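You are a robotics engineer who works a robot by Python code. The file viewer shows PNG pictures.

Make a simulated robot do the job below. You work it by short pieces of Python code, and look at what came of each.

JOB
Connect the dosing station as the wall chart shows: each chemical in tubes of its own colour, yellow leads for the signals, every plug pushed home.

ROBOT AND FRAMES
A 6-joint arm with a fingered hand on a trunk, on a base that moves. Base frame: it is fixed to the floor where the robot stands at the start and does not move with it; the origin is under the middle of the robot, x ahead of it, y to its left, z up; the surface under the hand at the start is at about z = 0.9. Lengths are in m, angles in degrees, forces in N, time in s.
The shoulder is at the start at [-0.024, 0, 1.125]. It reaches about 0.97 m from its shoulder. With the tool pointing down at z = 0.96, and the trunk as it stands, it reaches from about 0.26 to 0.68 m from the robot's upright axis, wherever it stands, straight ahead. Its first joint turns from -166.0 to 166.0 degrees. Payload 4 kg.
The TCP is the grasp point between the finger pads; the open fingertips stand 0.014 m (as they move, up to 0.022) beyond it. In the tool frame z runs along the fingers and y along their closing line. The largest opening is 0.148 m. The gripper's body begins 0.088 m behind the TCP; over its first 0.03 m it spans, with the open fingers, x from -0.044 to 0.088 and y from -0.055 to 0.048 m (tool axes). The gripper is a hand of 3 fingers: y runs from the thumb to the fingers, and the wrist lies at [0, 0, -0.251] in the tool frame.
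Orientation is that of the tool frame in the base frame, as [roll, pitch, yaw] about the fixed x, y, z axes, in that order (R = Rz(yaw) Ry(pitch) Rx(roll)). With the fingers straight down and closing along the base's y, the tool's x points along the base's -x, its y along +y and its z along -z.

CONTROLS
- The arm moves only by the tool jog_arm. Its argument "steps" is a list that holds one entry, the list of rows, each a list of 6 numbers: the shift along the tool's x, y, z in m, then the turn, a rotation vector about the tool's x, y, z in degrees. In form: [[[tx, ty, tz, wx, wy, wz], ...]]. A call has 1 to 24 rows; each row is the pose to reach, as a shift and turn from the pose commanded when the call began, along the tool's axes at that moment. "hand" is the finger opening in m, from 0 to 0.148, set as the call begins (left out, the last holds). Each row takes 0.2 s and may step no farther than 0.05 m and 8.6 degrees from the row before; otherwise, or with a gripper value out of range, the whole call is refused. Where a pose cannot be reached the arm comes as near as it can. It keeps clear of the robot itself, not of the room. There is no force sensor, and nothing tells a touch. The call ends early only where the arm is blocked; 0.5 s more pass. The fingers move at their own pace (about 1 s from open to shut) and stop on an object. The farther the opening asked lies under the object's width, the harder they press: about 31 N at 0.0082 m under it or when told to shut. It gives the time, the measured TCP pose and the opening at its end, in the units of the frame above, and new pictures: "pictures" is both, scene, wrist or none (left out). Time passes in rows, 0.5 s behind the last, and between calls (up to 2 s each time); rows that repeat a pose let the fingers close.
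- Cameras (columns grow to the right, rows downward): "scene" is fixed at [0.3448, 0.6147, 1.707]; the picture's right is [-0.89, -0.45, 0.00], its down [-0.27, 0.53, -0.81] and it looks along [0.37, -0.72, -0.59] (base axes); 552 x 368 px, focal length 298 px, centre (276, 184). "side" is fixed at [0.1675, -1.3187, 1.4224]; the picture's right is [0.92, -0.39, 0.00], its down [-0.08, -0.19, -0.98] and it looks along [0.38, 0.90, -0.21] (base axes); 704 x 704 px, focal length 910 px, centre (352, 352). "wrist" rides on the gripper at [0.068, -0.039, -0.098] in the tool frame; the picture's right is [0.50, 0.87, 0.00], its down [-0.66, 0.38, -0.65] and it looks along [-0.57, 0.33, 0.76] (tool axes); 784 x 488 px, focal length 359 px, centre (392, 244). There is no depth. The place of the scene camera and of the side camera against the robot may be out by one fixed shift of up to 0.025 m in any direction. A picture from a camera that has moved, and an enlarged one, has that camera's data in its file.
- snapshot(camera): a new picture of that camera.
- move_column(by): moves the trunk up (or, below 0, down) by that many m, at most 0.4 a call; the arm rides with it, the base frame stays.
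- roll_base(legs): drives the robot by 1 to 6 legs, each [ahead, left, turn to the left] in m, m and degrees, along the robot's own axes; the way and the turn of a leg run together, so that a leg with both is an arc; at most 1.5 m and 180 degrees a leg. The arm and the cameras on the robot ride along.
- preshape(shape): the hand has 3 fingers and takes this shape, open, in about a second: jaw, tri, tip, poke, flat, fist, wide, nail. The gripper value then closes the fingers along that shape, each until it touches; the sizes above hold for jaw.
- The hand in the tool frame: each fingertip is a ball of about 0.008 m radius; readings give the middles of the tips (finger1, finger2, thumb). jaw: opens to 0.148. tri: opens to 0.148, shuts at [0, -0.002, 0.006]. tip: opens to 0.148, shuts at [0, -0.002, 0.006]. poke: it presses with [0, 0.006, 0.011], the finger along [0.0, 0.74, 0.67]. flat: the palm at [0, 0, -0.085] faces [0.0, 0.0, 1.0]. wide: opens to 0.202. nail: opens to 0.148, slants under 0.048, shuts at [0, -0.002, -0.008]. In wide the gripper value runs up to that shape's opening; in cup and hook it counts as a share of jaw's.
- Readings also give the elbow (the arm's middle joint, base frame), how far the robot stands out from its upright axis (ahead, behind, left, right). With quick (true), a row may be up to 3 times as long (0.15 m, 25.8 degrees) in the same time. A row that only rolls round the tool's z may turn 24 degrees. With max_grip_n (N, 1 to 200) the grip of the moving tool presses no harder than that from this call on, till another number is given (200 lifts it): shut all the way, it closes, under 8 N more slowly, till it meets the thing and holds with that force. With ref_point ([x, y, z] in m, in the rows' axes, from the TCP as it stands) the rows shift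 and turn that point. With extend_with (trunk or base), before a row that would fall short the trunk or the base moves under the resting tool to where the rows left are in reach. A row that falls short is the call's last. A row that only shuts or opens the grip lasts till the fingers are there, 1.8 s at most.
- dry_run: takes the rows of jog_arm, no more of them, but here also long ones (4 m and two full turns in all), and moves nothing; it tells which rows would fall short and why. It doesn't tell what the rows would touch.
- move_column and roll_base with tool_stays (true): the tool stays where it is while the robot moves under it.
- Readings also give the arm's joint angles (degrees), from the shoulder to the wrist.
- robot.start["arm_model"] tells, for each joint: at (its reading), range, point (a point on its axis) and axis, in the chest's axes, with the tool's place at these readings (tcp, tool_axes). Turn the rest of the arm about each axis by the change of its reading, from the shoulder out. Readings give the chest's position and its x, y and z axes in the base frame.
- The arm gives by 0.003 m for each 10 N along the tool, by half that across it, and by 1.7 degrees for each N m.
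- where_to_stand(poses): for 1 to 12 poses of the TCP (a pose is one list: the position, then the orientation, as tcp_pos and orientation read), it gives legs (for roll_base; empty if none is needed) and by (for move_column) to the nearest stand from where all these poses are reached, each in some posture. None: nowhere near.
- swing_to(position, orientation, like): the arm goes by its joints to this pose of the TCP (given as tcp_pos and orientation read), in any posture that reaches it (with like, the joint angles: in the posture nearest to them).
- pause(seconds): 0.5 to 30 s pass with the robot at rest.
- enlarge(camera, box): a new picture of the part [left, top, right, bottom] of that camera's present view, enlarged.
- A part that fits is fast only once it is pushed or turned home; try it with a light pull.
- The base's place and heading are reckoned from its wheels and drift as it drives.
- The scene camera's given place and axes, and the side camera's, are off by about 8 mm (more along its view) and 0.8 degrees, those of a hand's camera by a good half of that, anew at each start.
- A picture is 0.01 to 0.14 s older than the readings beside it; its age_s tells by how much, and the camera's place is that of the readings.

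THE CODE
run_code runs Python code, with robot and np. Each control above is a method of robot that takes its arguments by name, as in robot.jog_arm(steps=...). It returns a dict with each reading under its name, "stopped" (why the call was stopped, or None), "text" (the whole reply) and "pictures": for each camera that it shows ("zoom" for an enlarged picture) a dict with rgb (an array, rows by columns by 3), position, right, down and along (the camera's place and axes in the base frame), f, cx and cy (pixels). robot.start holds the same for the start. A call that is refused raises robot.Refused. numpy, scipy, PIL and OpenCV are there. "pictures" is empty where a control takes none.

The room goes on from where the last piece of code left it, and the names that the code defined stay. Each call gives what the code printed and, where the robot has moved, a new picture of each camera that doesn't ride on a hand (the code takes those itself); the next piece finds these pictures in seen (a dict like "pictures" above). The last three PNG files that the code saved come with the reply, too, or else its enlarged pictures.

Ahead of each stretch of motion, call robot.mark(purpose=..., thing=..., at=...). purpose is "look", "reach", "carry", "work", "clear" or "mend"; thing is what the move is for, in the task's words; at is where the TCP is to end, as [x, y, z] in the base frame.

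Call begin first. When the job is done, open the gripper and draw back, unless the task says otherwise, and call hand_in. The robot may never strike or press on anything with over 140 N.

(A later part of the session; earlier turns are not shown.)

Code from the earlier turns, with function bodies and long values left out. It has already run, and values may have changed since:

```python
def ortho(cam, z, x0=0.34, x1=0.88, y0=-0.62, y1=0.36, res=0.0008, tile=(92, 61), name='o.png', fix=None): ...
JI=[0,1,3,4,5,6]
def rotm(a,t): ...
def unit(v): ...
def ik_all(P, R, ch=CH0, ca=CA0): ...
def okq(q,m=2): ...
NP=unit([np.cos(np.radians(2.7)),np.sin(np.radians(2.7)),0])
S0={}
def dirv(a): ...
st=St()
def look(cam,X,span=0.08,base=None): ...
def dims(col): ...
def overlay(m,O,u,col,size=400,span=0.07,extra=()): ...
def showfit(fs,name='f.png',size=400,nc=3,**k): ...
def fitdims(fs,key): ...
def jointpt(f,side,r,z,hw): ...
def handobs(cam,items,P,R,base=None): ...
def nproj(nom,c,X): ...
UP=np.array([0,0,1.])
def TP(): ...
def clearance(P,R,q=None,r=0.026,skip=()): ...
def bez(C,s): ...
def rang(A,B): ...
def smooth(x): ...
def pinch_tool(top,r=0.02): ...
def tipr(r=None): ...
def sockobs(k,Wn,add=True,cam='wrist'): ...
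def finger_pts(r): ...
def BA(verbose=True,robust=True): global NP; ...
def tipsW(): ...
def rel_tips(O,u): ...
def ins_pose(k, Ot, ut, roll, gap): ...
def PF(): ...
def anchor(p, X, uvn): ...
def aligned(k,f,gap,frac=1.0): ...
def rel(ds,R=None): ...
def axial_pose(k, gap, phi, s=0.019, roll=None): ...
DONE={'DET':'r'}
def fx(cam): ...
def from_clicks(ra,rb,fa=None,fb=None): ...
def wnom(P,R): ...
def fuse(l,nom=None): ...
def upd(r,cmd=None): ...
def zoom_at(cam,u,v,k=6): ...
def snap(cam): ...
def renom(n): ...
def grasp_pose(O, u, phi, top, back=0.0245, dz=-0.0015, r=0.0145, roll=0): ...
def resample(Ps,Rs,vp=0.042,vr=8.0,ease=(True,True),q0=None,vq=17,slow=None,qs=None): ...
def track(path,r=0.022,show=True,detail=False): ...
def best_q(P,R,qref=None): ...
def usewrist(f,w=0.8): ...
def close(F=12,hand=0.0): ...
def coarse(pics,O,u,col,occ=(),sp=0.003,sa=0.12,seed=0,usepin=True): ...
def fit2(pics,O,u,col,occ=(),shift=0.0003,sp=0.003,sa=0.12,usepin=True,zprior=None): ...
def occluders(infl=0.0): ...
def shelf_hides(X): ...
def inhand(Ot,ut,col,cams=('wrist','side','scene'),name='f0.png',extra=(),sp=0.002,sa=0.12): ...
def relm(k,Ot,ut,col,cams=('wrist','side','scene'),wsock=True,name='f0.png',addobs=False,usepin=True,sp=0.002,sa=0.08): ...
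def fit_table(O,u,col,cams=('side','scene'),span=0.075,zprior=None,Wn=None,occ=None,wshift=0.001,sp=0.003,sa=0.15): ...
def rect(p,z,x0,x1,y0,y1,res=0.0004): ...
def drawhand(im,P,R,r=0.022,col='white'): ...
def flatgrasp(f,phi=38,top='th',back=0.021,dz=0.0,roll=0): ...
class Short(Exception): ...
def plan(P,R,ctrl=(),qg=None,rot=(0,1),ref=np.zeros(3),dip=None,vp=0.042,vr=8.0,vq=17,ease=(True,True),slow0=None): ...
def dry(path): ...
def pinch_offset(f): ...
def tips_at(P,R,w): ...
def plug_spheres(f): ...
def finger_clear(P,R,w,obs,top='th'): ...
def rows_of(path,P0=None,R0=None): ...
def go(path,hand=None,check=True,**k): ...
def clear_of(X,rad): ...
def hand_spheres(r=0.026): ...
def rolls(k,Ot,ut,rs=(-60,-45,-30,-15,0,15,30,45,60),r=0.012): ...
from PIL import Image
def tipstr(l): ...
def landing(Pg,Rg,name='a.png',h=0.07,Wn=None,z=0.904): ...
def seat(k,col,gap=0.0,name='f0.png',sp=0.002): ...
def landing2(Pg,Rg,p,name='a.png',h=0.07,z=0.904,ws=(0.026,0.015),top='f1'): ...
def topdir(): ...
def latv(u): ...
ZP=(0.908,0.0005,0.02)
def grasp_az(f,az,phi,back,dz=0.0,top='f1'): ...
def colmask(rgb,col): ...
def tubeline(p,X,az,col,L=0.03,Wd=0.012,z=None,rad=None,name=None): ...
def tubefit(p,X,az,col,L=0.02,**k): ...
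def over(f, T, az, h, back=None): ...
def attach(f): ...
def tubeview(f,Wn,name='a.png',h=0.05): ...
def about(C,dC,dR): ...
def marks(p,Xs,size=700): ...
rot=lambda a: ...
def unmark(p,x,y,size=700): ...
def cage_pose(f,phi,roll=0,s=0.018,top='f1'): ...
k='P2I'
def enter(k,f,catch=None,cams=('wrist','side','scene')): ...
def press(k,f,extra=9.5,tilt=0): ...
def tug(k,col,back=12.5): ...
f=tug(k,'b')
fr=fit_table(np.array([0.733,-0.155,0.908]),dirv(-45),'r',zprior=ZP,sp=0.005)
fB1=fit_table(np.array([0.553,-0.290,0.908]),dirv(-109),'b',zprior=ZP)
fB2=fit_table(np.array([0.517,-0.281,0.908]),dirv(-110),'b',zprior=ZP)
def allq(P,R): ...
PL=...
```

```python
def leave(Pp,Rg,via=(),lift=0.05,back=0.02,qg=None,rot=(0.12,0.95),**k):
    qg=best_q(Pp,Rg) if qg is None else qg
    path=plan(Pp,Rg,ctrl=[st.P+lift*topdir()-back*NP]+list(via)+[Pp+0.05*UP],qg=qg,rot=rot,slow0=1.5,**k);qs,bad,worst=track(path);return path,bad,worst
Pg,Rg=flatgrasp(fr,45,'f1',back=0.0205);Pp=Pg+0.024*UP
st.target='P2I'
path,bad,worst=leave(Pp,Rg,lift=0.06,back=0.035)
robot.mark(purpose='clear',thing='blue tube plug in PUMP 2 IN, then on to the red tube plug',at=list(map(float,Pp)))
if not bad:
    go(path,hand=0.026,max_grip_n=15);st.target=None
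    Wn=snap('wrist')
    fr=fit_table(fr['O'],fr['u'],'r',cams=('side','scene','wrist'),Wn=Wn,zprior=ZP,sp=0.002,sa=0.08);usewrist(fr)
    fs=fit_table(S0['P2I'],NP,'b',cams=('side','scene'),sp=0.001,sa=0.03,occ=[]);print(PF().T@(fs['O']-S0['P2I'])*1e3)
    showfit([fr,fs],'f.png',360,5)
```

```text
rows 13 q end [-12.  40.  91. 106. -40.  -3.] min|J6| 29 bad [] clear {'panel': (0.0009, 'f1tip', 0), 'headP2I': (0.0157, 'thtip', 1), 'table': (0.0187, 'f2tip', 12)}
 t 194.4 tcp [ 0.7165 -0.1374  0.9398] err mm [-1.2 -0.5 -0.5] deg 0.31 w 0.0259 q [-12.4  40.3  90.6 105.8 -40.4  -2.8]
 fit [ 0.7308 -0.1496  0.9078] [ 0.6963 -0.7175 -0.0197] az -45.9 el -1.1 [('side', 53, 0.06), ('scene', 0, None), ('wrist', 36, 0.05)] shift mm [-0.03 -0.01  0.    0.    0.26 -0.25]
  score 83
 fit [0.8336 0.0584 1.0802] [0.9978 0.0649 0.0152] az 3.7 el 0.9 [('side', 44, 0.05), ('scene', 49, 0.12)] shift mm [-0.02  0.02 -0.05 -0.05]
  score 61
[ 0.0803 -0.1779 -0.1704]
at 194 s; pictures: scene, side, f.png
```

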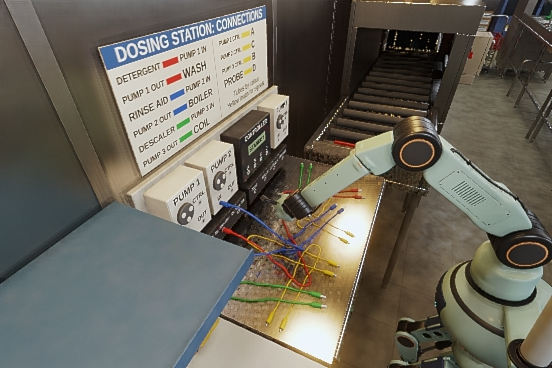

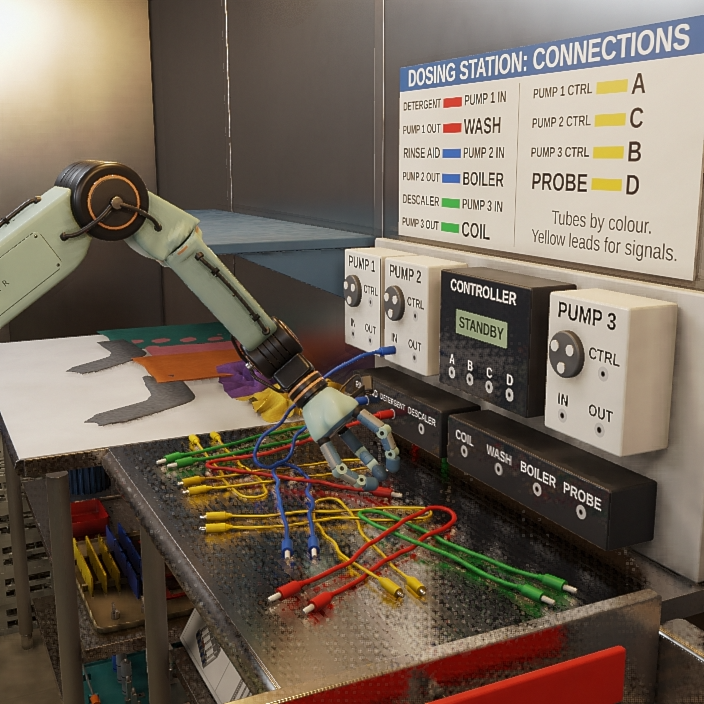

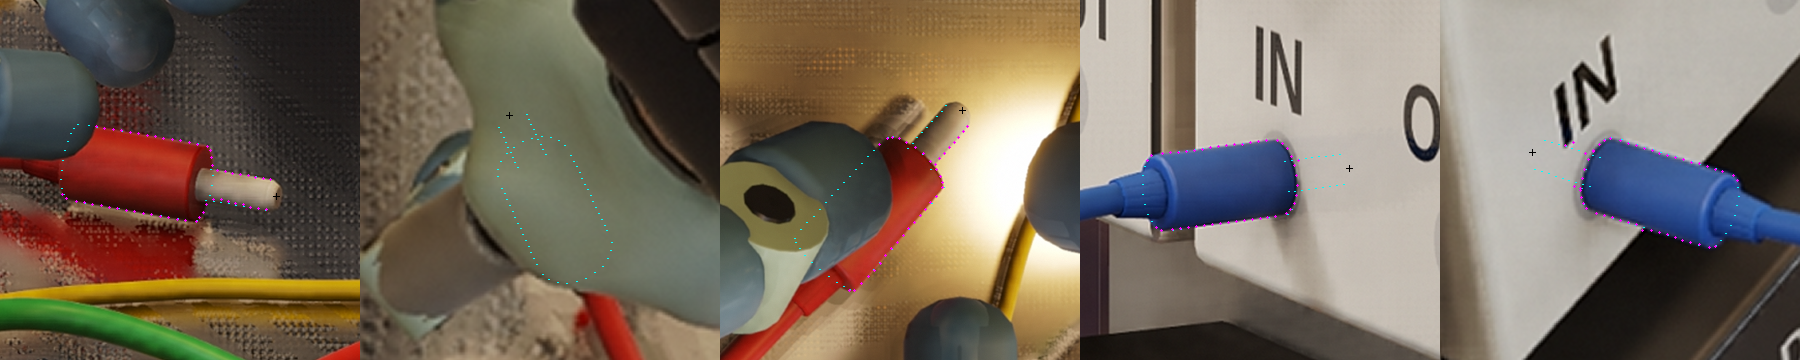

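```python
def pinch(f,phi=45,back=0.0205,w=0.026,cmd=0.0105,az=None,cams=('side','scene','wrist'),shift=0.0):
    az=np.degrees(np.arctan2(f['u'][1],f['u'][0])) if az is None else az
    Pg,Rg=grasp_az(f,az,phi,back);col=f['col'];Rb=dims(col)['Rb'];lt=latv(dirv(az))
    Pg=Pg+(0.00745-Rb)*UP
    Po=Pg+(0.001+(w/2+0.008-0.0145)*0.5*np.cos(np.radians(phi)))*UP+shift*lt
    go(plan(Po,Rg,vp=0.014,ease=(False,True)))
    T=tipsW();C=(T[1]+T[2])/2;dl=np.clip((f['O']-back*unit([f['u'][0],f['u'][1],0])-C)@lt,-0.003,0.003);dz=np.clip(T[2][2]-0.909,-0.001,0.003)+0.0028
    print('  open',rel_tips(f['O'],f['u']))
    P0=st.P.copy();R0=st.R.copy()
    go([(P0-a*dz*UP+dl*lt,R0) for a in (0.4,0.75,1.0)],hand=cmd,max_grip_n=6);print(tipstr(st.r),np.round(tipsW()[:,2],4))
    g=attach(fit_table(f['O'],f['u'],col,cams=cams,zprior=(0.9005+Rb+0.0003,0.0007,0.03),sp=0.002,sa=0.1,wshift=0.0005));showfit([g],'f0.png',420,3);print(rel_tips(g['O'],g['u']),pinch_offset(g));return g
robot.mark(purpose='reach',thing='red tube plug for PUMP 1 IN',at=list(map(float,Pg)))
f=pinch(fr,cams=('side','wrist'))
```

```text
t 195.4 tcp [ 0.7182 -0.1369  0.9215] err mm [ 0.3 -0.6  2. ] deg 0.4 w 0.026 q [-12.2  42.4  89.7 105.3 -39.8  -1.9]
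  open [[0.5, -0.2, 24.2], [-21.6, -17.4, 1.2], [-21.0, 18.1, 1.2]]
 t 196.4 tcp [ 0.7177 -0.1358  0.9177] err mm [-0.2  1.4 -0.5] deg 0.04 w 0.016 q [-12.3  42.8  89.7 104.9 -39.8  -1.3]
f1 r 11.0 t  0.3 z  2.9 | f2 r 15.6 t -0.9 z  4.1 | th r 14.1 t  0.2 z  5.2 [0.9234 0.91   0.9092]
 fit [ 0.7312 -0.1502  0.9077] [ 0.729  -0.6838 -0.031 ] az -43.2 el -1.8 [('side', 43, 0.06), ('wrist', 25, 0.03)] shift mm [-0.05 -0.    0.1  -0.1 ]
  score 61
[[-10.4, 0.5, 15.4], [-22.5, -12.6, 1.6], [-20.4, 13.6, 0.8]] (np.float64(1.2222646288030274), np.float64(-21.495307299966598))
at 196 s; pictures: scene, side, f0.png
```

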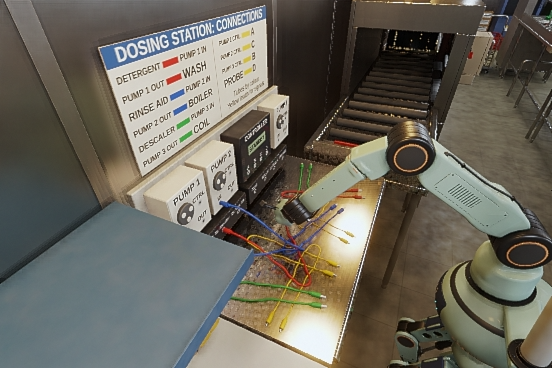

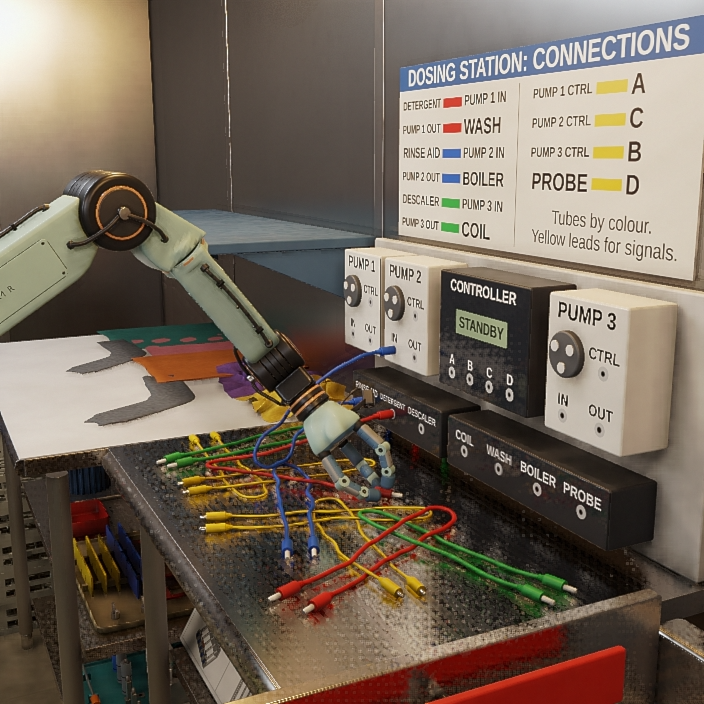

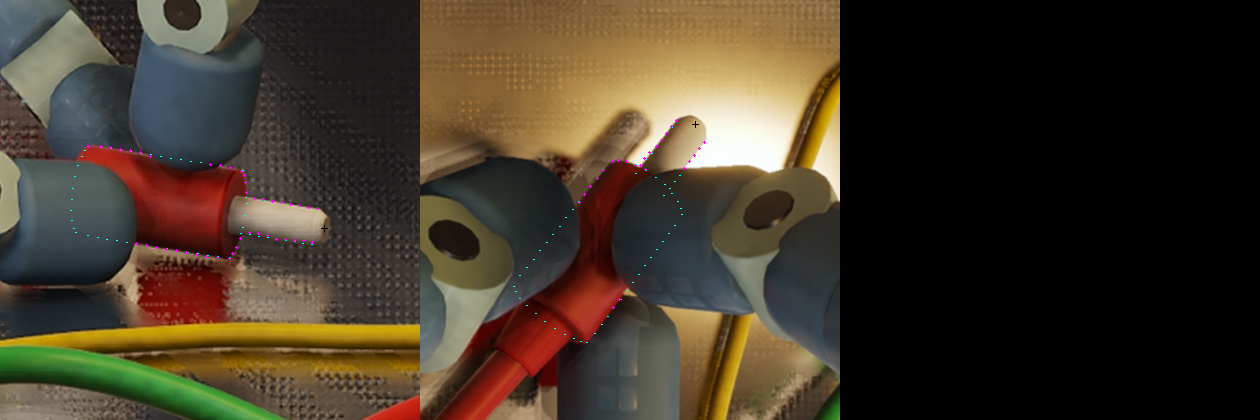

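```python
def azof(u): return np.degrees(np.arctan2(u[1],u[0]))
def onto(f,g,az,h=0.002,s=0.014):
    # hand pose with the held plug's pinch over the lying plug g, h above resting on it
    back=-pinch_offset(f)[1]*1e-3;R=rotm(UP,np.radians(az-azof(f['u'])))@st.R
    C=g['O']-s*unit([g['u'][0],g['u'][1],0]);C[2]=0.9005+2*dims(g['col'])['Rb']+dims(f['col'])['Rb']+h
    return C-R@(f['Ot']-back*f['ut']),R
def hop(f,g,az,h=0.004,lift=0.03,via=(),cams=('side','scene','wrist'),vp=0.035,s=0.014):
    P,R=onto(f,g,az,h,s);qg=best_q(P,R)
    path=plan(P,R,ctrl=[st.P+lift*UP]+list(via)+[P+0.012*UP],qg=qg,vp=vp,rot=(0.08,0.92));qs,bad,worst=track(path,r=0.014)
    if bad: return f
    go(path);print(tipstr(st.r),np.round(tipsW()[:,2],4))
    f=inhand(f['Ot'],f['ut'],f['col'],cams=cams,name='f1.png');print(pinch_offset(f),'anvil rel',anvil_rel(f,g));return f
def anvil_rel(f,g):
    T=tipsW();C=(T[1]+T[2])/2;C=f['O']+f['u']*((C-f['O'])@f['u']);u=unit([g['u'][0],g['u'][1],0]);d=C-g['O']
    return np.round([1e3*d@u,1e3*d@latv(u),1e3*(C[2]-0.9005-2*dims(g['col'])['Rb']-dims(f['col'])['Rb']),azof(f['u'])-azof(g['u'])],1)
robot.mark(purpose='carry',thing='red tube plug onto the lying blue plug, for a deeper grip',at=list(map(float,onto(f,fB1,-100)[0])))
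f=hop(f,fB1,-100,lift=0.04)
```

```text
rows 10 q end [ -2.  39.  93. 131. -65.  16.] min|J6| 40 bad [] clear {'table': (0.0097, 'f2tip', 0)}
 t 198.9 tcp [ 0.5584 -0.28    0.936 ] err mm [ 0.2 -0.5 -0.3] deg 0.2 w 0.0152 q [ -2.1  39.5  92.4 131.4 -65.1  15.9]
f1 r 10.0 t  0.8 z  4.1 | f2 r 15.8 t  0.4 z  6.4 | th r 15.1 t -0.3 z  5.9 [0.9401 0.9257 0.9262]
 fit [ 0.5531 -0.2991  0.9252] [-0.2352 -0.9718  0.0149] az -103.6 el 0.9 [('side', 42, 0.07), ('scene', 12, 0.06), ('wrist', 25, 0.09)] shift mm [-0.15 -0.25 -0.02  0.27  0.   -0.06]
 in hand [0.0052 0.004  0.0216] [0.6182 0.3756 0.6905] phi 46.3 tips [[-9.6, 0.0, 15.0], [-21.0, -13.0, 0.8], [-21.4, 13.5, 1.3]] score 77
(np.float64(1.0832930342354212), np.float64(-21.20762621198967)) anvil rel [-13.4   1.2   2.    5.7]
at 199 s; pictures: scene, side, f1.png
```

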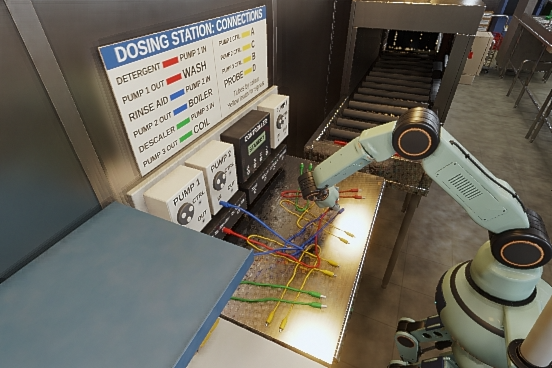

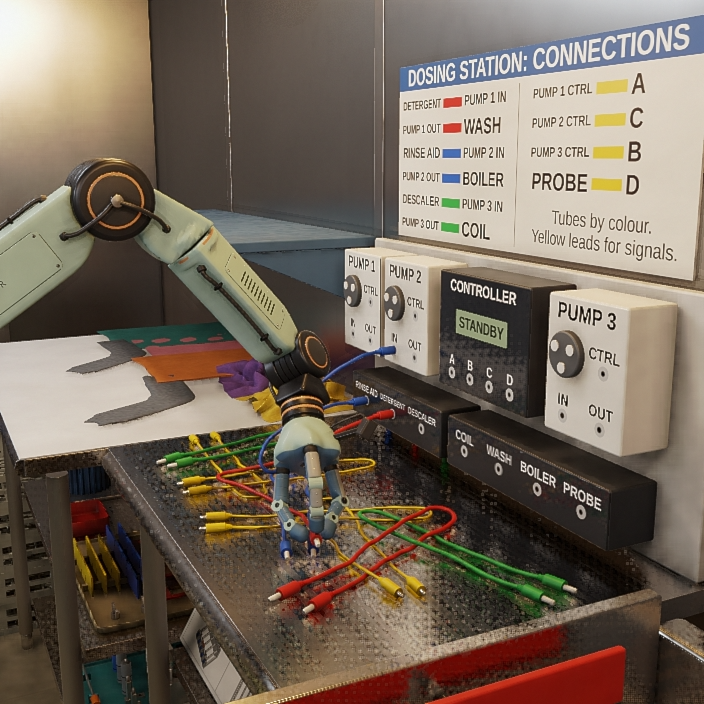

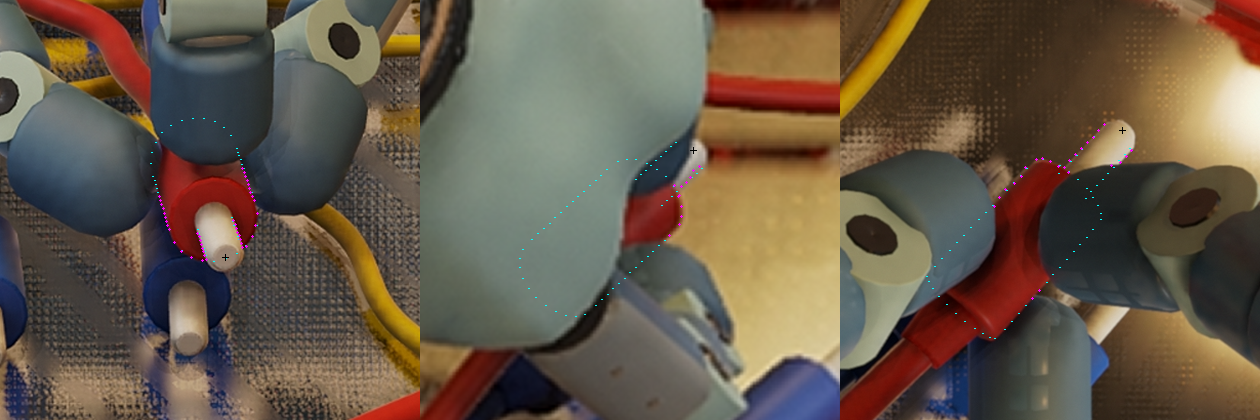

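```python
def deepen(f,g,w=0.016,depth=6.5,dphi=6,cams=('side','scene','wrist'),cmd=0.0115,roll=2):
    a=anvil_rel(f,g);T=tipsW();C=(T[1]+T[2])/2;uh=unit([f['u'][0],f['u'][1],0]);lt=latv(uh);lg=latv(g['u'])
    tot=a[2]+pinch_offset(f)[0]+depth-1.0
    rot=lambda s:rotm(uh,np.radians(roll*s))@rotm(lt,-np.radians(dphi*s))
    path=[about(C,1e-3*(-a[1]*lg-tot*s*UP),rot(s)) for s in (0.25,0.55,0.85,1.0)];Rl=path[-1][1]
    r=robot.jog_arm(steps=[rows_of(path)],hand=w,max_grip_n=2);print(tipstr(r),r['width'],r['time'])
    r=robot.jog_arm(steps=[[list(map(float,np.r_[Rl.T@(-d*UP),0,0,0])) for d in (0.0003,0.0005)]],hand=cmd,max_grip_n=6);upd(r)
    print(tipstr(st.r),st.r['width'],st.r['time'],np.round(tipsW()[:,2],4))
    O=f['O']-1e-3*(a[1]*lg+a[2]*UP)
    f=inhand(st.R.T@(O-st.P),st.R.T@uh,f['col'],cams=cams,name='f1.png');print(pinch_offset(f),'anvil rel',anvil_rel(f,g));return f
robot.mark(purpose='work',thing='seat the red tube plug deeper in the fingers',at=list(map(float,st.P-0.009*UP)))
f=deepen(f,fB1)
```

```text
f1 r 12.2 t -0.8 z  3.6 | f2 r 17.3 t -0.6 z  6.0 | th r 15.7 t  0.5 z  5.8 0.0156 200.2
f1 r 13.7 t -0.1 z  4.2 | f2 r 15.7 t -1.4 z  6.5 | th r 14.1 t  0.5 z  4.2 0.0154 201.1 [0.9359 0.9183 0.9205]
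 fit [ 0.5546 -0.3     0.9201] [-0.121  -0.985  -0.1227] az -97.0 el -7.0 [('side', 40, 0.05), ('scene', 4, 0.81), ('wrist', 29, 0.13)] shift mm [-0.29  0.22 -0.36 -0.33  0.01  0.01]
 in hand [0.0066 0.0032 0.0213] [0.5052 0.1829 0.8434] phi 32.5 tips [[-11.2, 0.1, 14.5], [-21.3, -12.7, -4.4], [-20.7, 14.0, -2.2]] score 72
(np.float64(-3.2901049199424337), np.float64(-21.01225835579469)) anvil rel [-12.4   0.4  -0.1  12.3]
at 201 s; pictures: scene, side, f1.png
```

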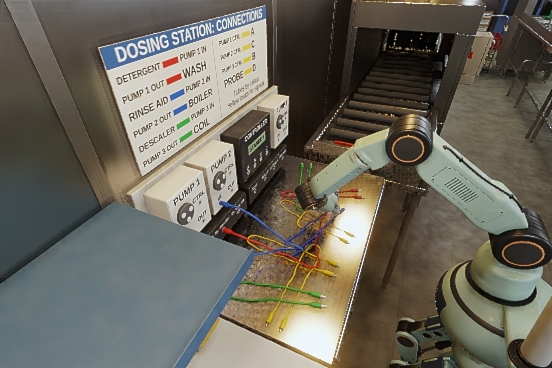

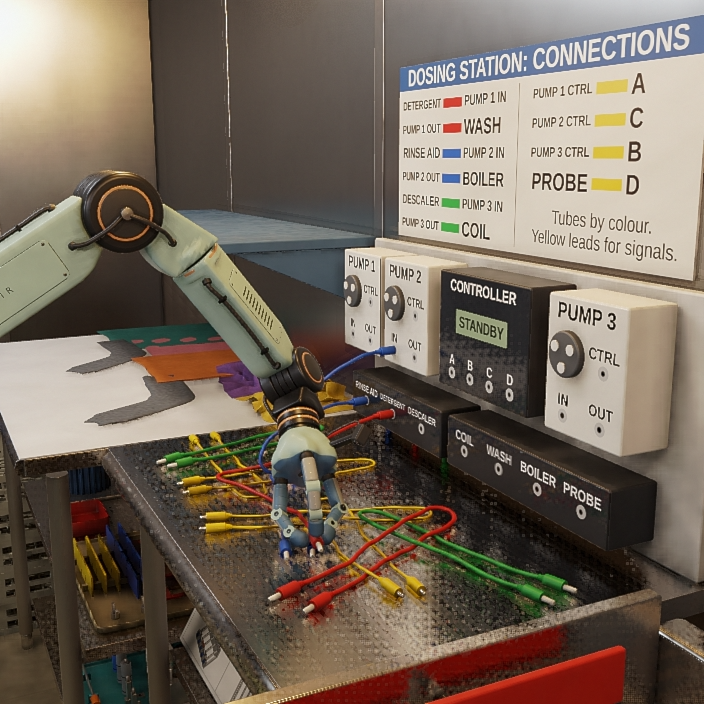

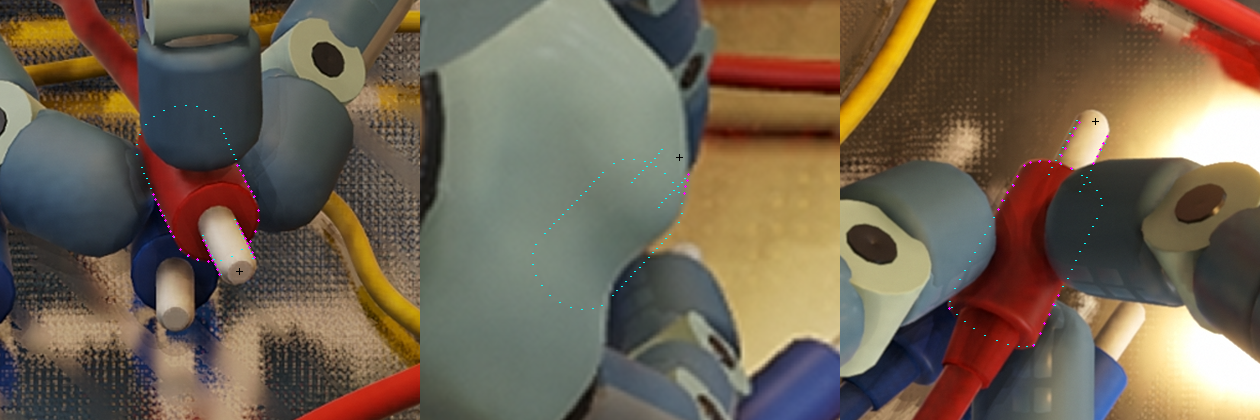

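```python
k='P1I';st.target=k
rolls(k,f['Ot'],f['ut'],rs=(-70,-60,-50,-40,50))
P,R=ins_pose(k,f['Ot'],f['ut'],-52,0.027);qg=best_q(P,R);print(allq(P,R),qg[JI])
path=plan(P,R,ctrl=[st.P+0.12*UP,np.array([0.55,0.08,1.12]),P-0.09*NP+0.01*UP],qg=qg,rot=(0.05,0.9),slow0=0.5);qs,bad,worst=track(path,r=0.014,detail=True)
```

```text
now [ -4.2  42.5  92.2 126.1 -68.4  22.8]
-70 [-21  43  83 157  34 -23] {'panel': (0.001, 'f1tip'), 'headP1I': (0.0154, 'thdip')}
-60 [-22  41  82 158  26 -32] {'panel': (0.001, 'f1tip'), 'headP1I': (0.0169, 'thdip')}
-50 [-23  40  80 -15 -18 135] {'panel': (0.001, 'f1tip'), 'headP1I': (0.0192, 'thdip')}
-40 [-25  40  78   4 -11 108] {'panel': (0.001, 'f1tip'), 'headP1I': (0.0134, 'f1dip')}
50 [-40  61  41  99 -61 -65] {'panel': (0.001, 'f1tip'), 'headP1I': (0.0133, 'f1dip'), 'shelf': (-0.0179, 'wrist'), 'bracket': (-0.0244, 'wrist')}
[[-24, 37, 87, -12, -22, 133]] [-23.623   37.1554  87.4513 -12.4506 -22.3659 133.3737]
   [ 0.5584 -0.2776  0.9407] [ -4.  41.  93. 126. -68.  23.] [-0.14 -0.76 -0.64]
   [ 0.5584 -0.2707  0.9579] [ -6.  38.  97. 123. -68.  25.] [-0.08 -0.78 -0.62]
   [ 0.5586 -0.2569  0.9763] [ -9.  34. 103. 116. -65.  31.] [ 0.04 -0.81 -0.59]
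   [ 0.5592 -0.2377  0.9933] [-12.  30. 109. 109. -63.  36.] [ 0.18 -0.81 -0.56]
   [ 0.5605 -0.2148  1.0087] [-14.  26. 115. 102. -61.  42.] [ 0.31 -0.78 -0.54]
   [ 0.5625 -0.1891  1.0226] [-17.  22. 120.  95. -58.  47.] [ 0.43 -0.73 -0.52]
   [ 0.5655 -0.1609  1.0352] [-20.  19. 124.  89. -56.  53.] [ 0.55 -0.66 -0.51]
   [ 0.5695 -0.1304  1.0466] [-22.  17. 127.  82. -54.  58.] [ 0.65 -0.57 -0.5 ]
   [ 0.5749 -0.0977  1.0571] [-24.  15. 129.  75. -52.  64.] [ 0.74 -0.47 -0.48]
   [ 0.5819 -0.0627  1.0666] [-26.  13. 130.  67. -49.  70.] [ 0.81 -0.36 -0.46]
   [ 0.5911 -0.0254  1.075 ] [-27.  13. 130.  59. -46.  76.] [ 0.86 -0.23 -0.45]
   [0.6028 0.0133 1.0822] [-28.  13. 129.  51. -44.  83.] [ 0.9  -0.1  -0.43]
   [0.617  0.0516 1.0877] [-28.  14. 127.  42. -41.  90.] [ 0.91  0.02 -0.41]
   [0.6341 0.0888 1.0915] [-28.  16. 123.  33. -38.  97.] [ 0.91  0.13 -0.39]
   [0.6547 0.1243 1.0936] [-27.  19. 118.  23. -34. 105.] [ 0.89  0.24 -0.38]
   [0.6795 0.1571 1.0937] [-26.  23. 112.  11. -31. 114.] [ 0.87  0.34 -0.37]
   [0.7095 0.1852 1.0918] [-25.  27. 104.  -1. -26. 124.] [ 0.83  0.42 -0.37]
   [0.7412 0.2039 1.0885] [-24.  32.  95. -12. -22. 133.] [ 0.8   0.47 -0.37]
   [0.7646 0.211  1.0857] [-24.  35.  90. -12. -22. 133.] [ 0.81  0.47 -0.34]
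   [0.7768 0.2124 1.0843] [-24.  37.  87. -12. -22. 133.] [ 0.82  0.47 -0.33]
 rows 20 q end [-24.  37.  87. -12. -22. 133.] min|J6| 22 bad [] clear {'table': (0.0215, 'f2tip', 0), 'panel': (0.027, 'f1tip', 19)}
at 201 s; pictures: none, as the robot has not moved
```

```python
robot.mark(purpose='carry',thing='red tube plug to PUMP 1 IN',at=list(map(float,P)))
go(path);print(tipstr(st.r))
f=relm(k,f['Ot'],f['ut'],'r',sp=0.003,sa=0.2);print(pinch_offset(f))
```

```text
t 206.0 tcp [0.7754 0.2131 1.0838] err mm [-1.4  0.7 -0.4] deg 0.16 w 0.0145 q [-23.6  37.1  87.4 -12.8 -22.1 133.7]
f1 r 10.8 t -0.0 z  4.5 | f2 r 15.8 t  0.4 z  5.9 | th r 14.1 t  0.5 z  4.2
 sock P1I off mm [ 1.43 -0.29]
 fit [0.7956 0.2226 1.08  ] [ 0.9839  0.1767 -0.0253] az 10.2 el -1.4 [('wrist', 28, 0.06), ('side', 21, 0.16)] shift mm [-0.    0.01  0.01 -0.  ]
 front face rel mm [-29.58   5.53  -0.44] pin tip [-13.72   7.56  -0.84] yaw 7.3 pitch -1.4 phi 26.2 tips [[-13.1, -13.2, 6.1], [-21.7, -3.5, -13.4], [-19.0, 6.9, 10.3]] score 57
(np.float64(-2.204426242842258), np.float64(-20.336590942124253))
at 206 s; pictures: scene, side, f0.png
```

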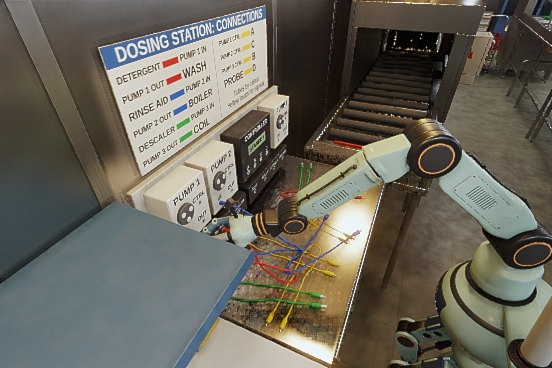

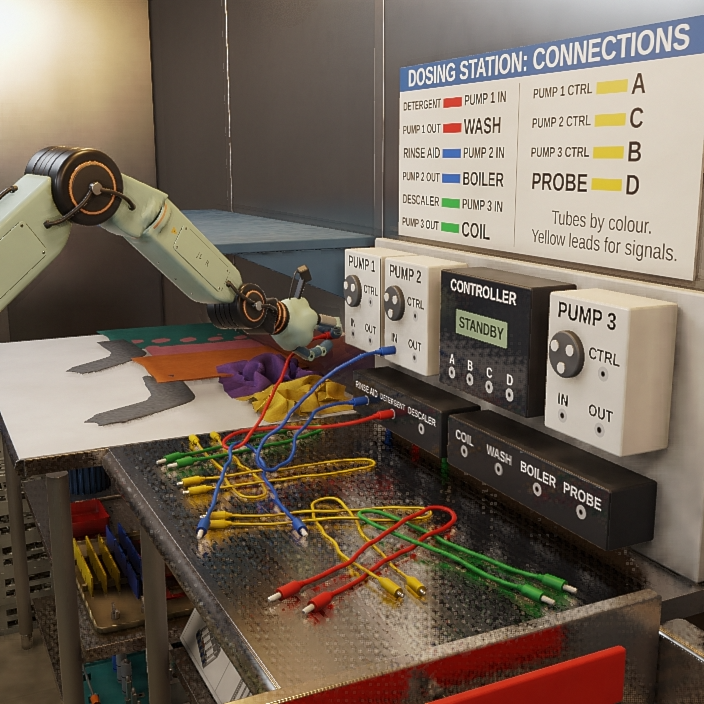

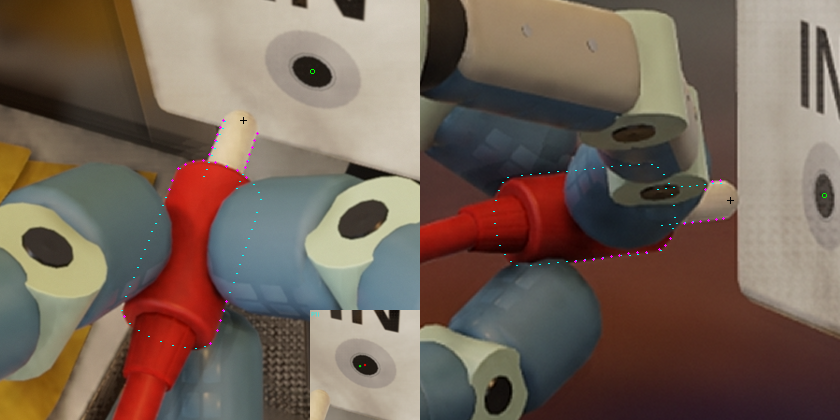

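```python
robot.mark(purpose='work',thing='red tube plug into PUMP 1 IN',at=list(map(float,S0[k]-0.02*NP)))
f=enter(k,f)
```

```text
t 207.2 tcp [0.7843 0.2108 1.0827] err mm [-0.4  0.1 -1. ] deg 0.33 w 0.0149 q [-26.2  38.5  86.5  11.7 -24.7 113.6]
 sock P1I off mm [ 1.33 -0.28]
 fit [0.8055 0.2181 1.0796] [0.9967 0.0815 0.0067] az 4.7 el 0.4 [('wrist', 28, 0.09), ('side', 26, 0.1)] shift mm [ 0.01 -0.01 -0.01  0.  ]
 front face rel mm [-20.     0.55  -0.84] pin tip [-4.    1.05 -0.73] yaw 1.8 pitch 0.4 phi 24.9 tips [[-13.4, -13.3, 6.1], [-21.7, -3.3, -13.4], [-18.6, 7.0, 10.4]] score 55
f1 r 10.8 t -0.0 z  4.5 | f2 r 15.8 t  0.4 z  5.9 | th r 14.1 t  0.5 z  4.2 (np.float64(-2.3447680577912022), np.float64(-20.138240920755514))
 t 208.6 tcp [0.7968 0.2109 1.0846] err mm [-1.8 -0.8  0.9] deg 0.5 w 0.0144 q [-26.3  39.9  82.9  16.9 -22.4 109. ]
 fit [0.8176 0.2162 1.0809] [ 0.9959  0.0889 -0.0143] az 5.1 el -0.8 [('wrist', 16, 0.02), ('side', 12, 0.02)] shift mm [-0.22  0.38  0.02 -0.01]
 front face rel mm [-7.97 -1.89  0.48] pin tip [ 8.02 -1.27  0.25] yaw 2.2 pitch -0.8 phi 23.2 tips [[-13.2, -11.5, 6.3], [-20.4, -3.2, -13.2], [-17.7, 8.4, 9.2]] score 47
f1 r 10.8 t -0.0 z  4.5 | f2 r 15.5 t -1.5 z  5.9 | th r 12.9 t -0.1 z  4.6
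at 209 s; pictures: scene, side, f0.png, f1.png
```

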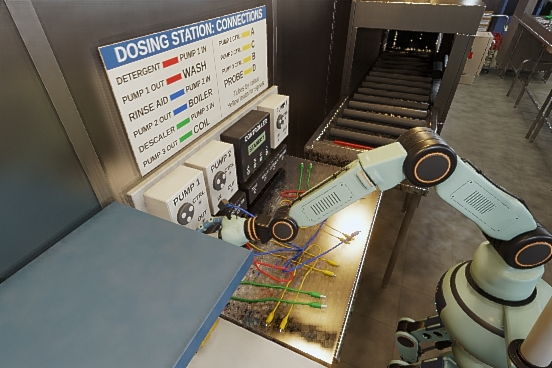

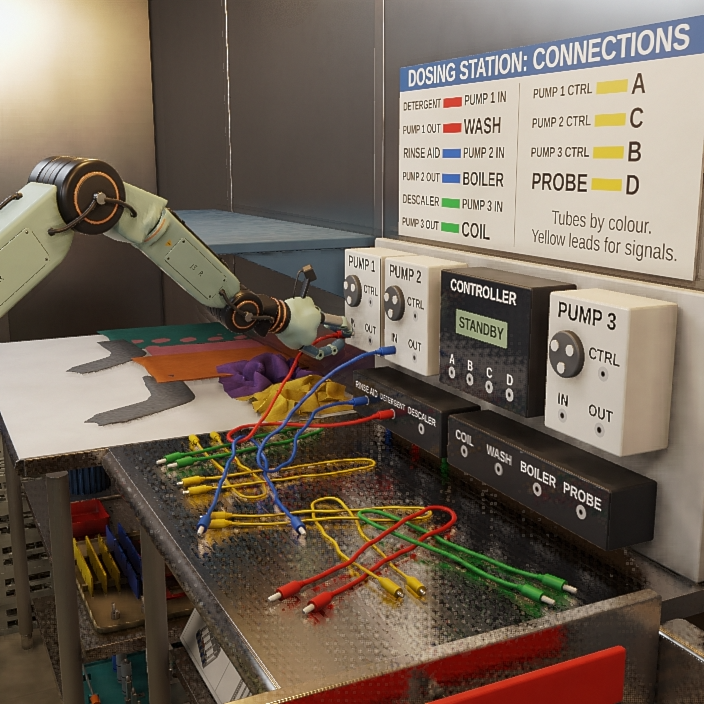

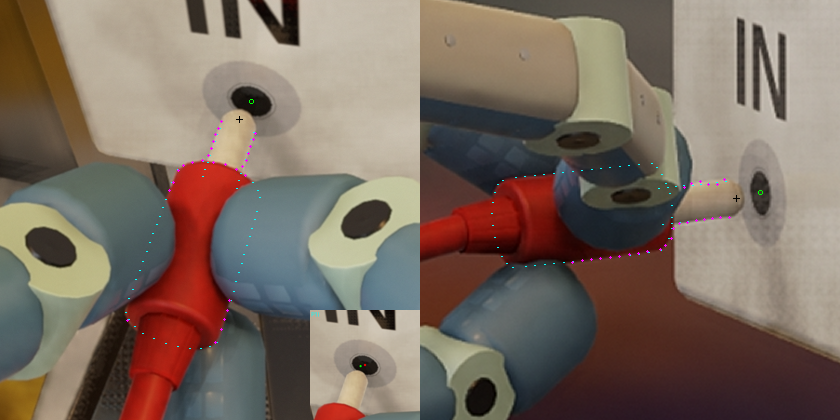

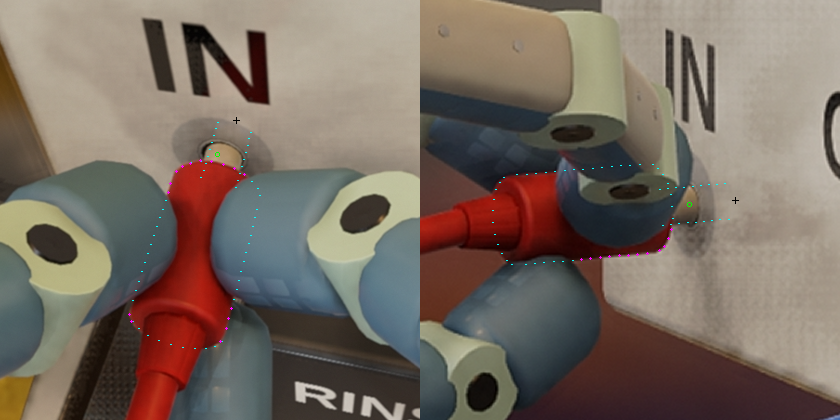

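```python
f=press(k,f,tilt=2)
if f['rel'][0]>-1.0 and f['score']>15:
    f=tug(k,'r')
    if f['rel'][0]>-1.0: DONE[k]='r'
o=ortho('scene',0.905,fix=fx('scene'),name='o.png')
s=look('side',np.array([0.56,-0.03,0.93]),0.4);Image.fromarray(s['rgb']).resize((1000,1000)).save('a.png');print(DONE)
```

```text
t 210.5 tcp [0.8132 0.2099 1.0866] err mm [-0.9 -2.   2.1] deg 0.31 w 0.0104 q [-26.2  42.2  79.   21.  -22.8 105.1]
f1 r  8.1 t -2.4 z  3.0 | f2 r  7.5 t -6.0 z  4.4 | th r 12.9 t -0.1 z  4.6
 fit [0.8189 0.2187 1.0795] [0.9979 0.0251 0.0603] az 1.4 el 3.5 [('wrist', 11, 0.01), ('side', 11, 0.02)] shift mm [-0.22  0.42  0.02 -0.01]
 front face rel mm [-6.57  0.46 -0.86] pin tip [9.39 0.06 0.1 ] yaw -1.4 pitch 3.5 phi 26.6 tips [[1.0, -13.4, 11.5], [-2.6, -13.1, -1.8], [-2.0, 3.4, 13.1]] score 41
{'DET': 'r', 'RINSE': 'b', 'P2I': 'b'}
at 211 s; pictures: scene, side, f0.png, o.png, a.png
```

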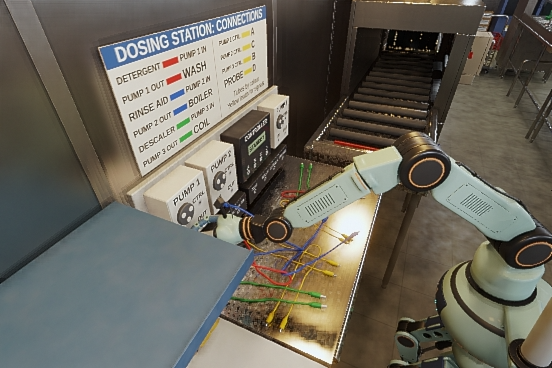

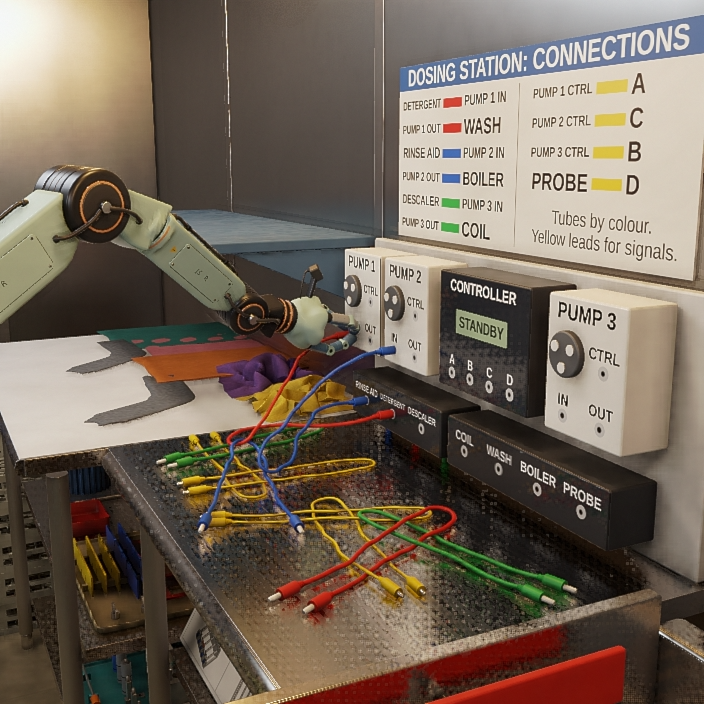

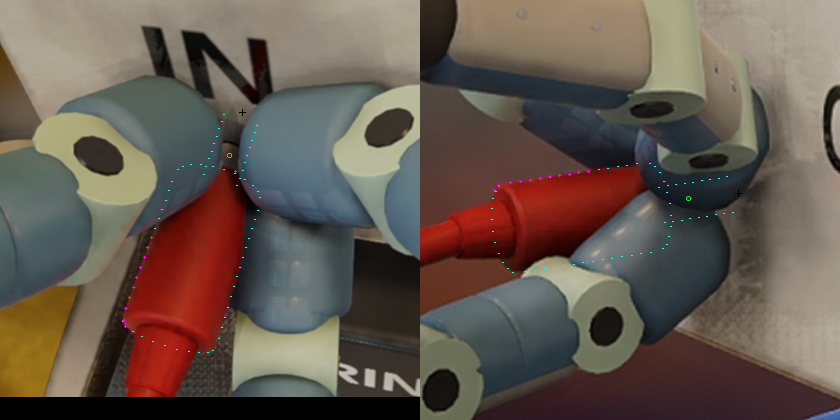

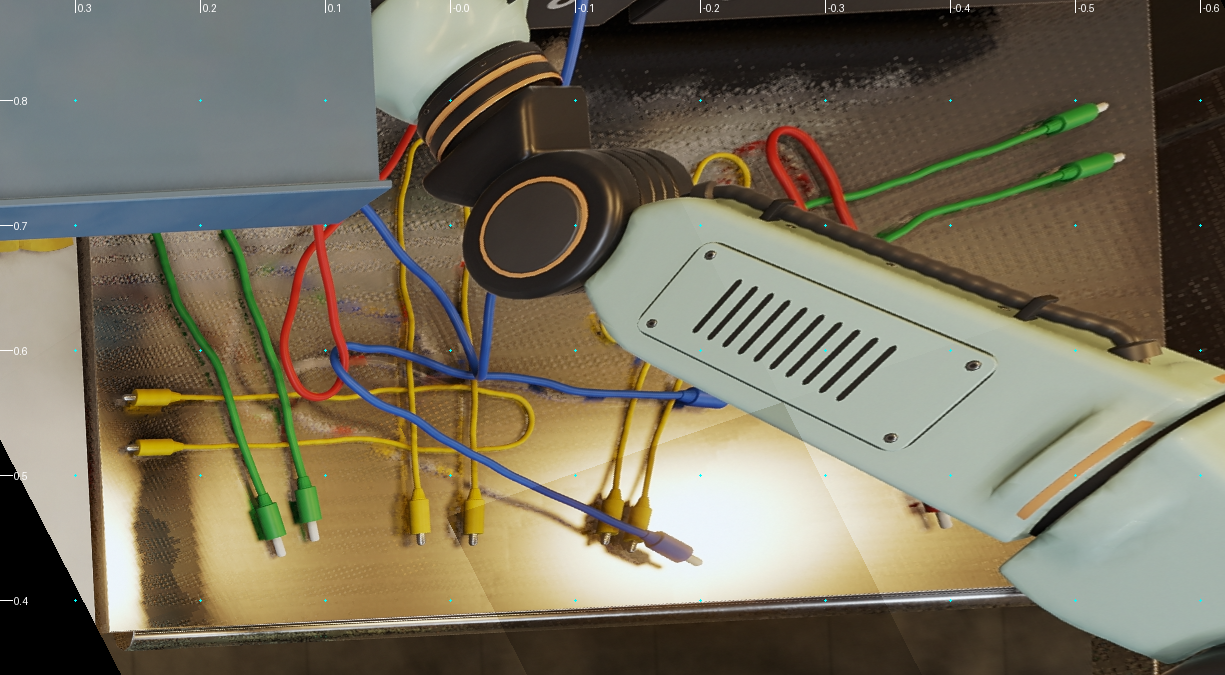

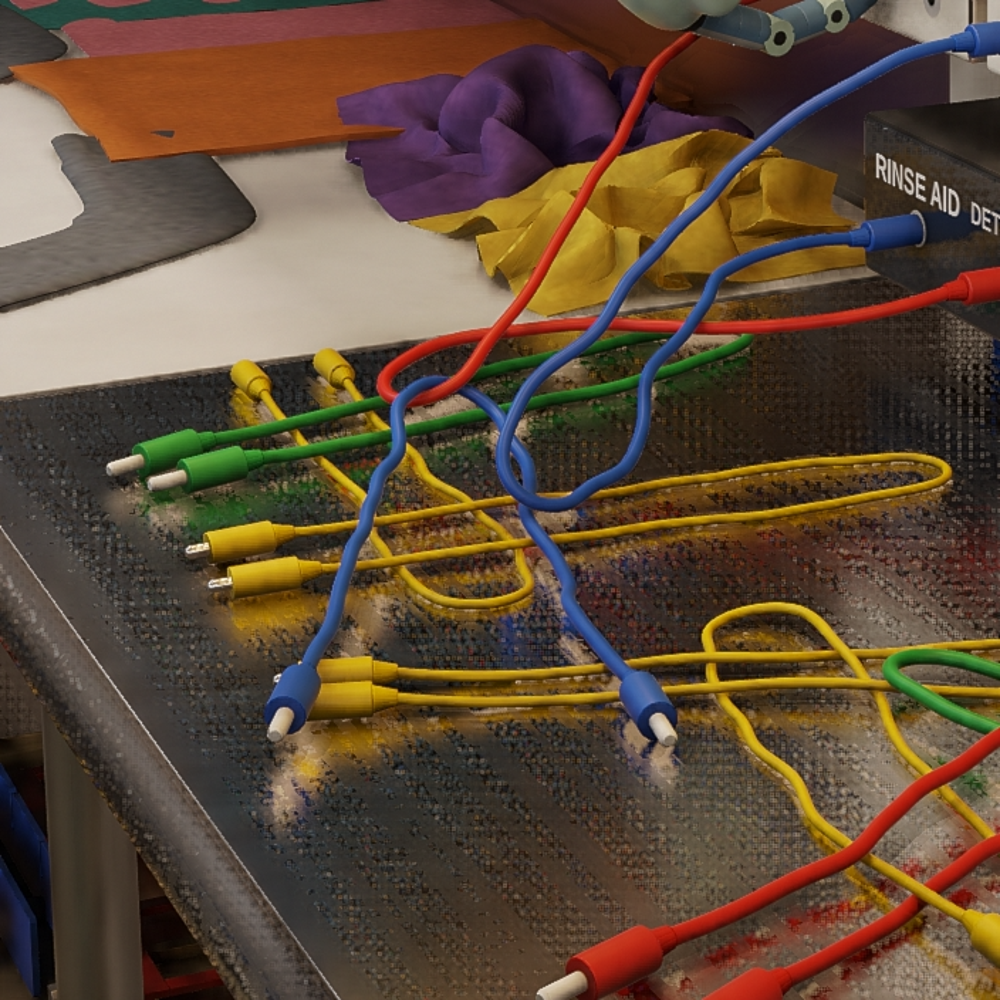

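```python
def regrip(k,col,gap,phi=20,s=0.0185,w=0.026,deep=0.001):
    P,R=axial_pose(k,gap,phi,s);P=P-deep*topdir()
    path=plan(P,R,ctrl=[0.5*(st.P+P)+0.5*((st.P-P)-NP*((st.P-P)@NP))],vp=0.008,vr=4,slow0=1.0);track(path,r=w/2+0.008)
    go(path,hand=w,max_grip_n=15,check=False)
    f=seat(k,col,gap);return f
robot.mark(purpose='mend',thing='red tube plug in PUMP 1 IN',at=list(map(float,S0[k]-0.028*NP)))
f=regrip(k,'r',0.0066)
```

```text
rows 7 q end [-28.  42.  83.  25. -30. 102.] min|J6| 23 bad [] clear {'panel': (-0.0084, 'f1tip', 0), 'headP1I': (0.0098, 'thdip', 0)}
 t 212.5 tcp [0.8003 0.2188 1.0791] err mm [ 3.7  2.  -1.5] deg 0.15 w 0.0262 q [-28.3  42.5  82.1  25.2 -29.5 102.2]
 fit [0.8187 0.2177 1.0796] [0.9968 0.0476 0.0637] az 2.7 el 3.7 [('wrist', 36, 0.02), ('side', 24, 0.02)] shift mm [-0.49  0.27  0.03  0.02]
 front face rel mm [-6.78 -0.5  -0.77] pin tip [ 9.18 -0.54  0.25] yaw -0.1 pitch 3.7 phi 22.8 tips [[-5.0, -14.8, 6.4], [-19.7, 3.2, -21.5], [-12.7, 20.7, 10.9]] score 67
at 213 s; pictures: scene, side, f0.png
```

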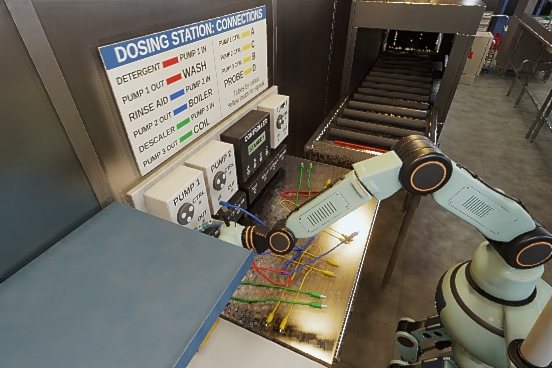

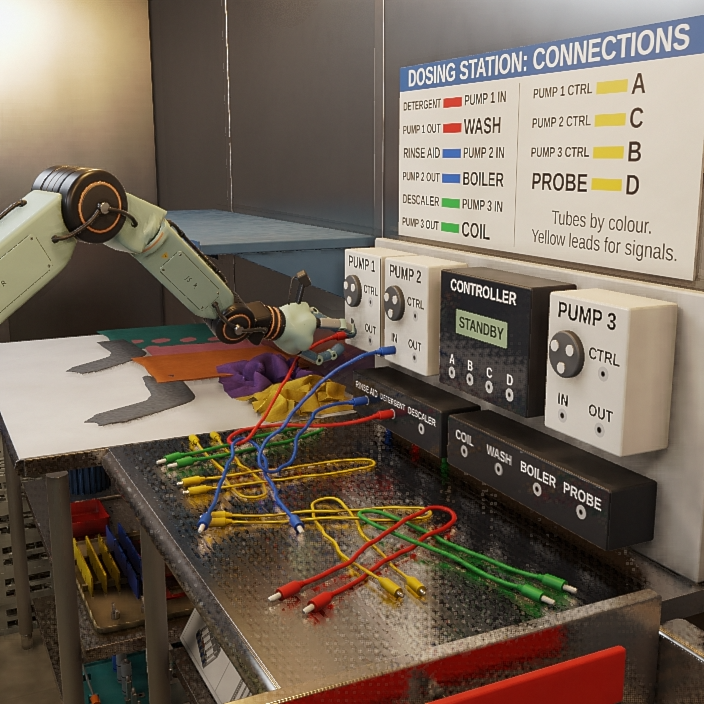

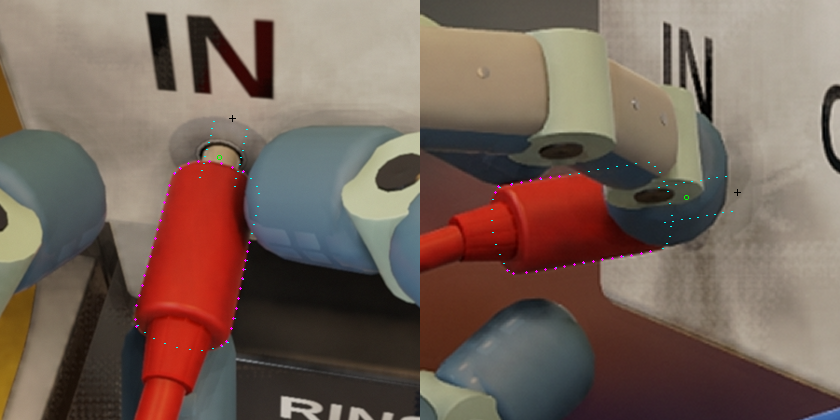

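```python
def centre(f,s=0.0185,deep=0.0007):
    C=tipsW().mean(0);d=f['O']-s*NP-deep*topdir()-C;print('  centring',np.round(PF().T@d*1e3,1))
    if np.linalg.norm(d)>0.0015: go([(st.P+0.6*d,st.R),(st.P+d,st.R)])
centre(f)
def press(k,f,extra=9.5,tilt=0,wait=2):
    gap=-f['rel'][0];C=tipsW().mean(0);z=st.R[:,2];ax=unit(np.cross(z,NP))
    ds=[(0,(i+1)/(wait+1)) for i in range(wait)]+[(0.5,1),(0.25*(gap+extra),1),(0.55*(gap+extra),1),(0.8*(gap+extra),1),(gap+extra,1)]
    go([about(C,1e-3*d*NP,rotm(ax,np.radians(tilt*a))) for d,a in ds],hand=0.0,max_grip_n=200,check=False);print(tipstr(st.r))
    return seat(k,f['col'],0.0015,sp=0.003)
f=press(k,f,wait=3)
if f['rel'][0]>-1.0 and f['score']>15:
    f=tug(k,'r')
    if f['rel'][0]>-1.0: DONE[k]='r'
print(DONE)
```

```text
centring [-6.1 -2.6  1.7]
 t 213.2 tcp [0.7934 0.2157 1.0809] err mm [-0.9 -0.3  0.1] deg 0.19 w 0.0262 q [-28.4  41.4  84.1  24.5 -30.5 103.1]
 t 216.1 tcp [0.8016 0.2152 1.0821] err mm [-8.1 -1.3  1.2] deg 0.23 w 0.01 q [-28.   42.7  81.4  25.1 -29.1 102.1]
f1 r 12.8 t  0.4 z  5.6 | f2 r 13.5 t -0.0 z  6.3 | th r 10.5 t -0.5 z  4.1
 fit [0.8251 0.217  1.0805] [0.9979 0.0635 0.0088] az 3.6 el 0.5 [('wrist', 15, 0.04), ('side', 15, 0.02)] shift mm [-0.12 -0.16  0.    0.02]
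 front face rel mm [-0.44 -1.53  0.12] pin tip [15.56 -1.31  0.26] yaw 0.8 pitch 0.5 phi 19.5 tips [[-14.4, -10.3, 5.3], [-21.2, 1.4, -12.8], [-20.2, 9.5, 6.2]] score 41
 t 217.1 tcp [0.7997 0.216  1.0804] err mm [10.6  1.4 -1.7] deg 0.17 w 0.0086 q [-28.2  42.   82.8  24.7 -30.  102.8]
f1 r 14.5 t -1.5 z  6.2 | f2 r 14.2 t -0.4 z  7.4 | th r 12.9 t  0.2 z  5.7
 fit [0.8255 0.218  1.0802] [0.9987 0.0397 0.0309] az 2.3 el 1.8 [('wrist', 17, 0.06), ('side', 17, 0.04)] shift mm [-0.11 -0.33 -0.    0.02]
 front face rel mm [ 0.01 -0.54 -0.18] pin tip [16.   -0.7   0.32] yaw -0.6 pitch 1.8 phi 21.3 tips [[-15.0, -11.2, 6.4], [-23.0, 0.7, -14.7], [-21.0, 10.9, 6.8]] score 49
{'DET': 'r', 'RINSE': 'b', 'P2I': 'b', 'P1I': 'r'}
at 217 s; pictures: scene, side, f0.png
```

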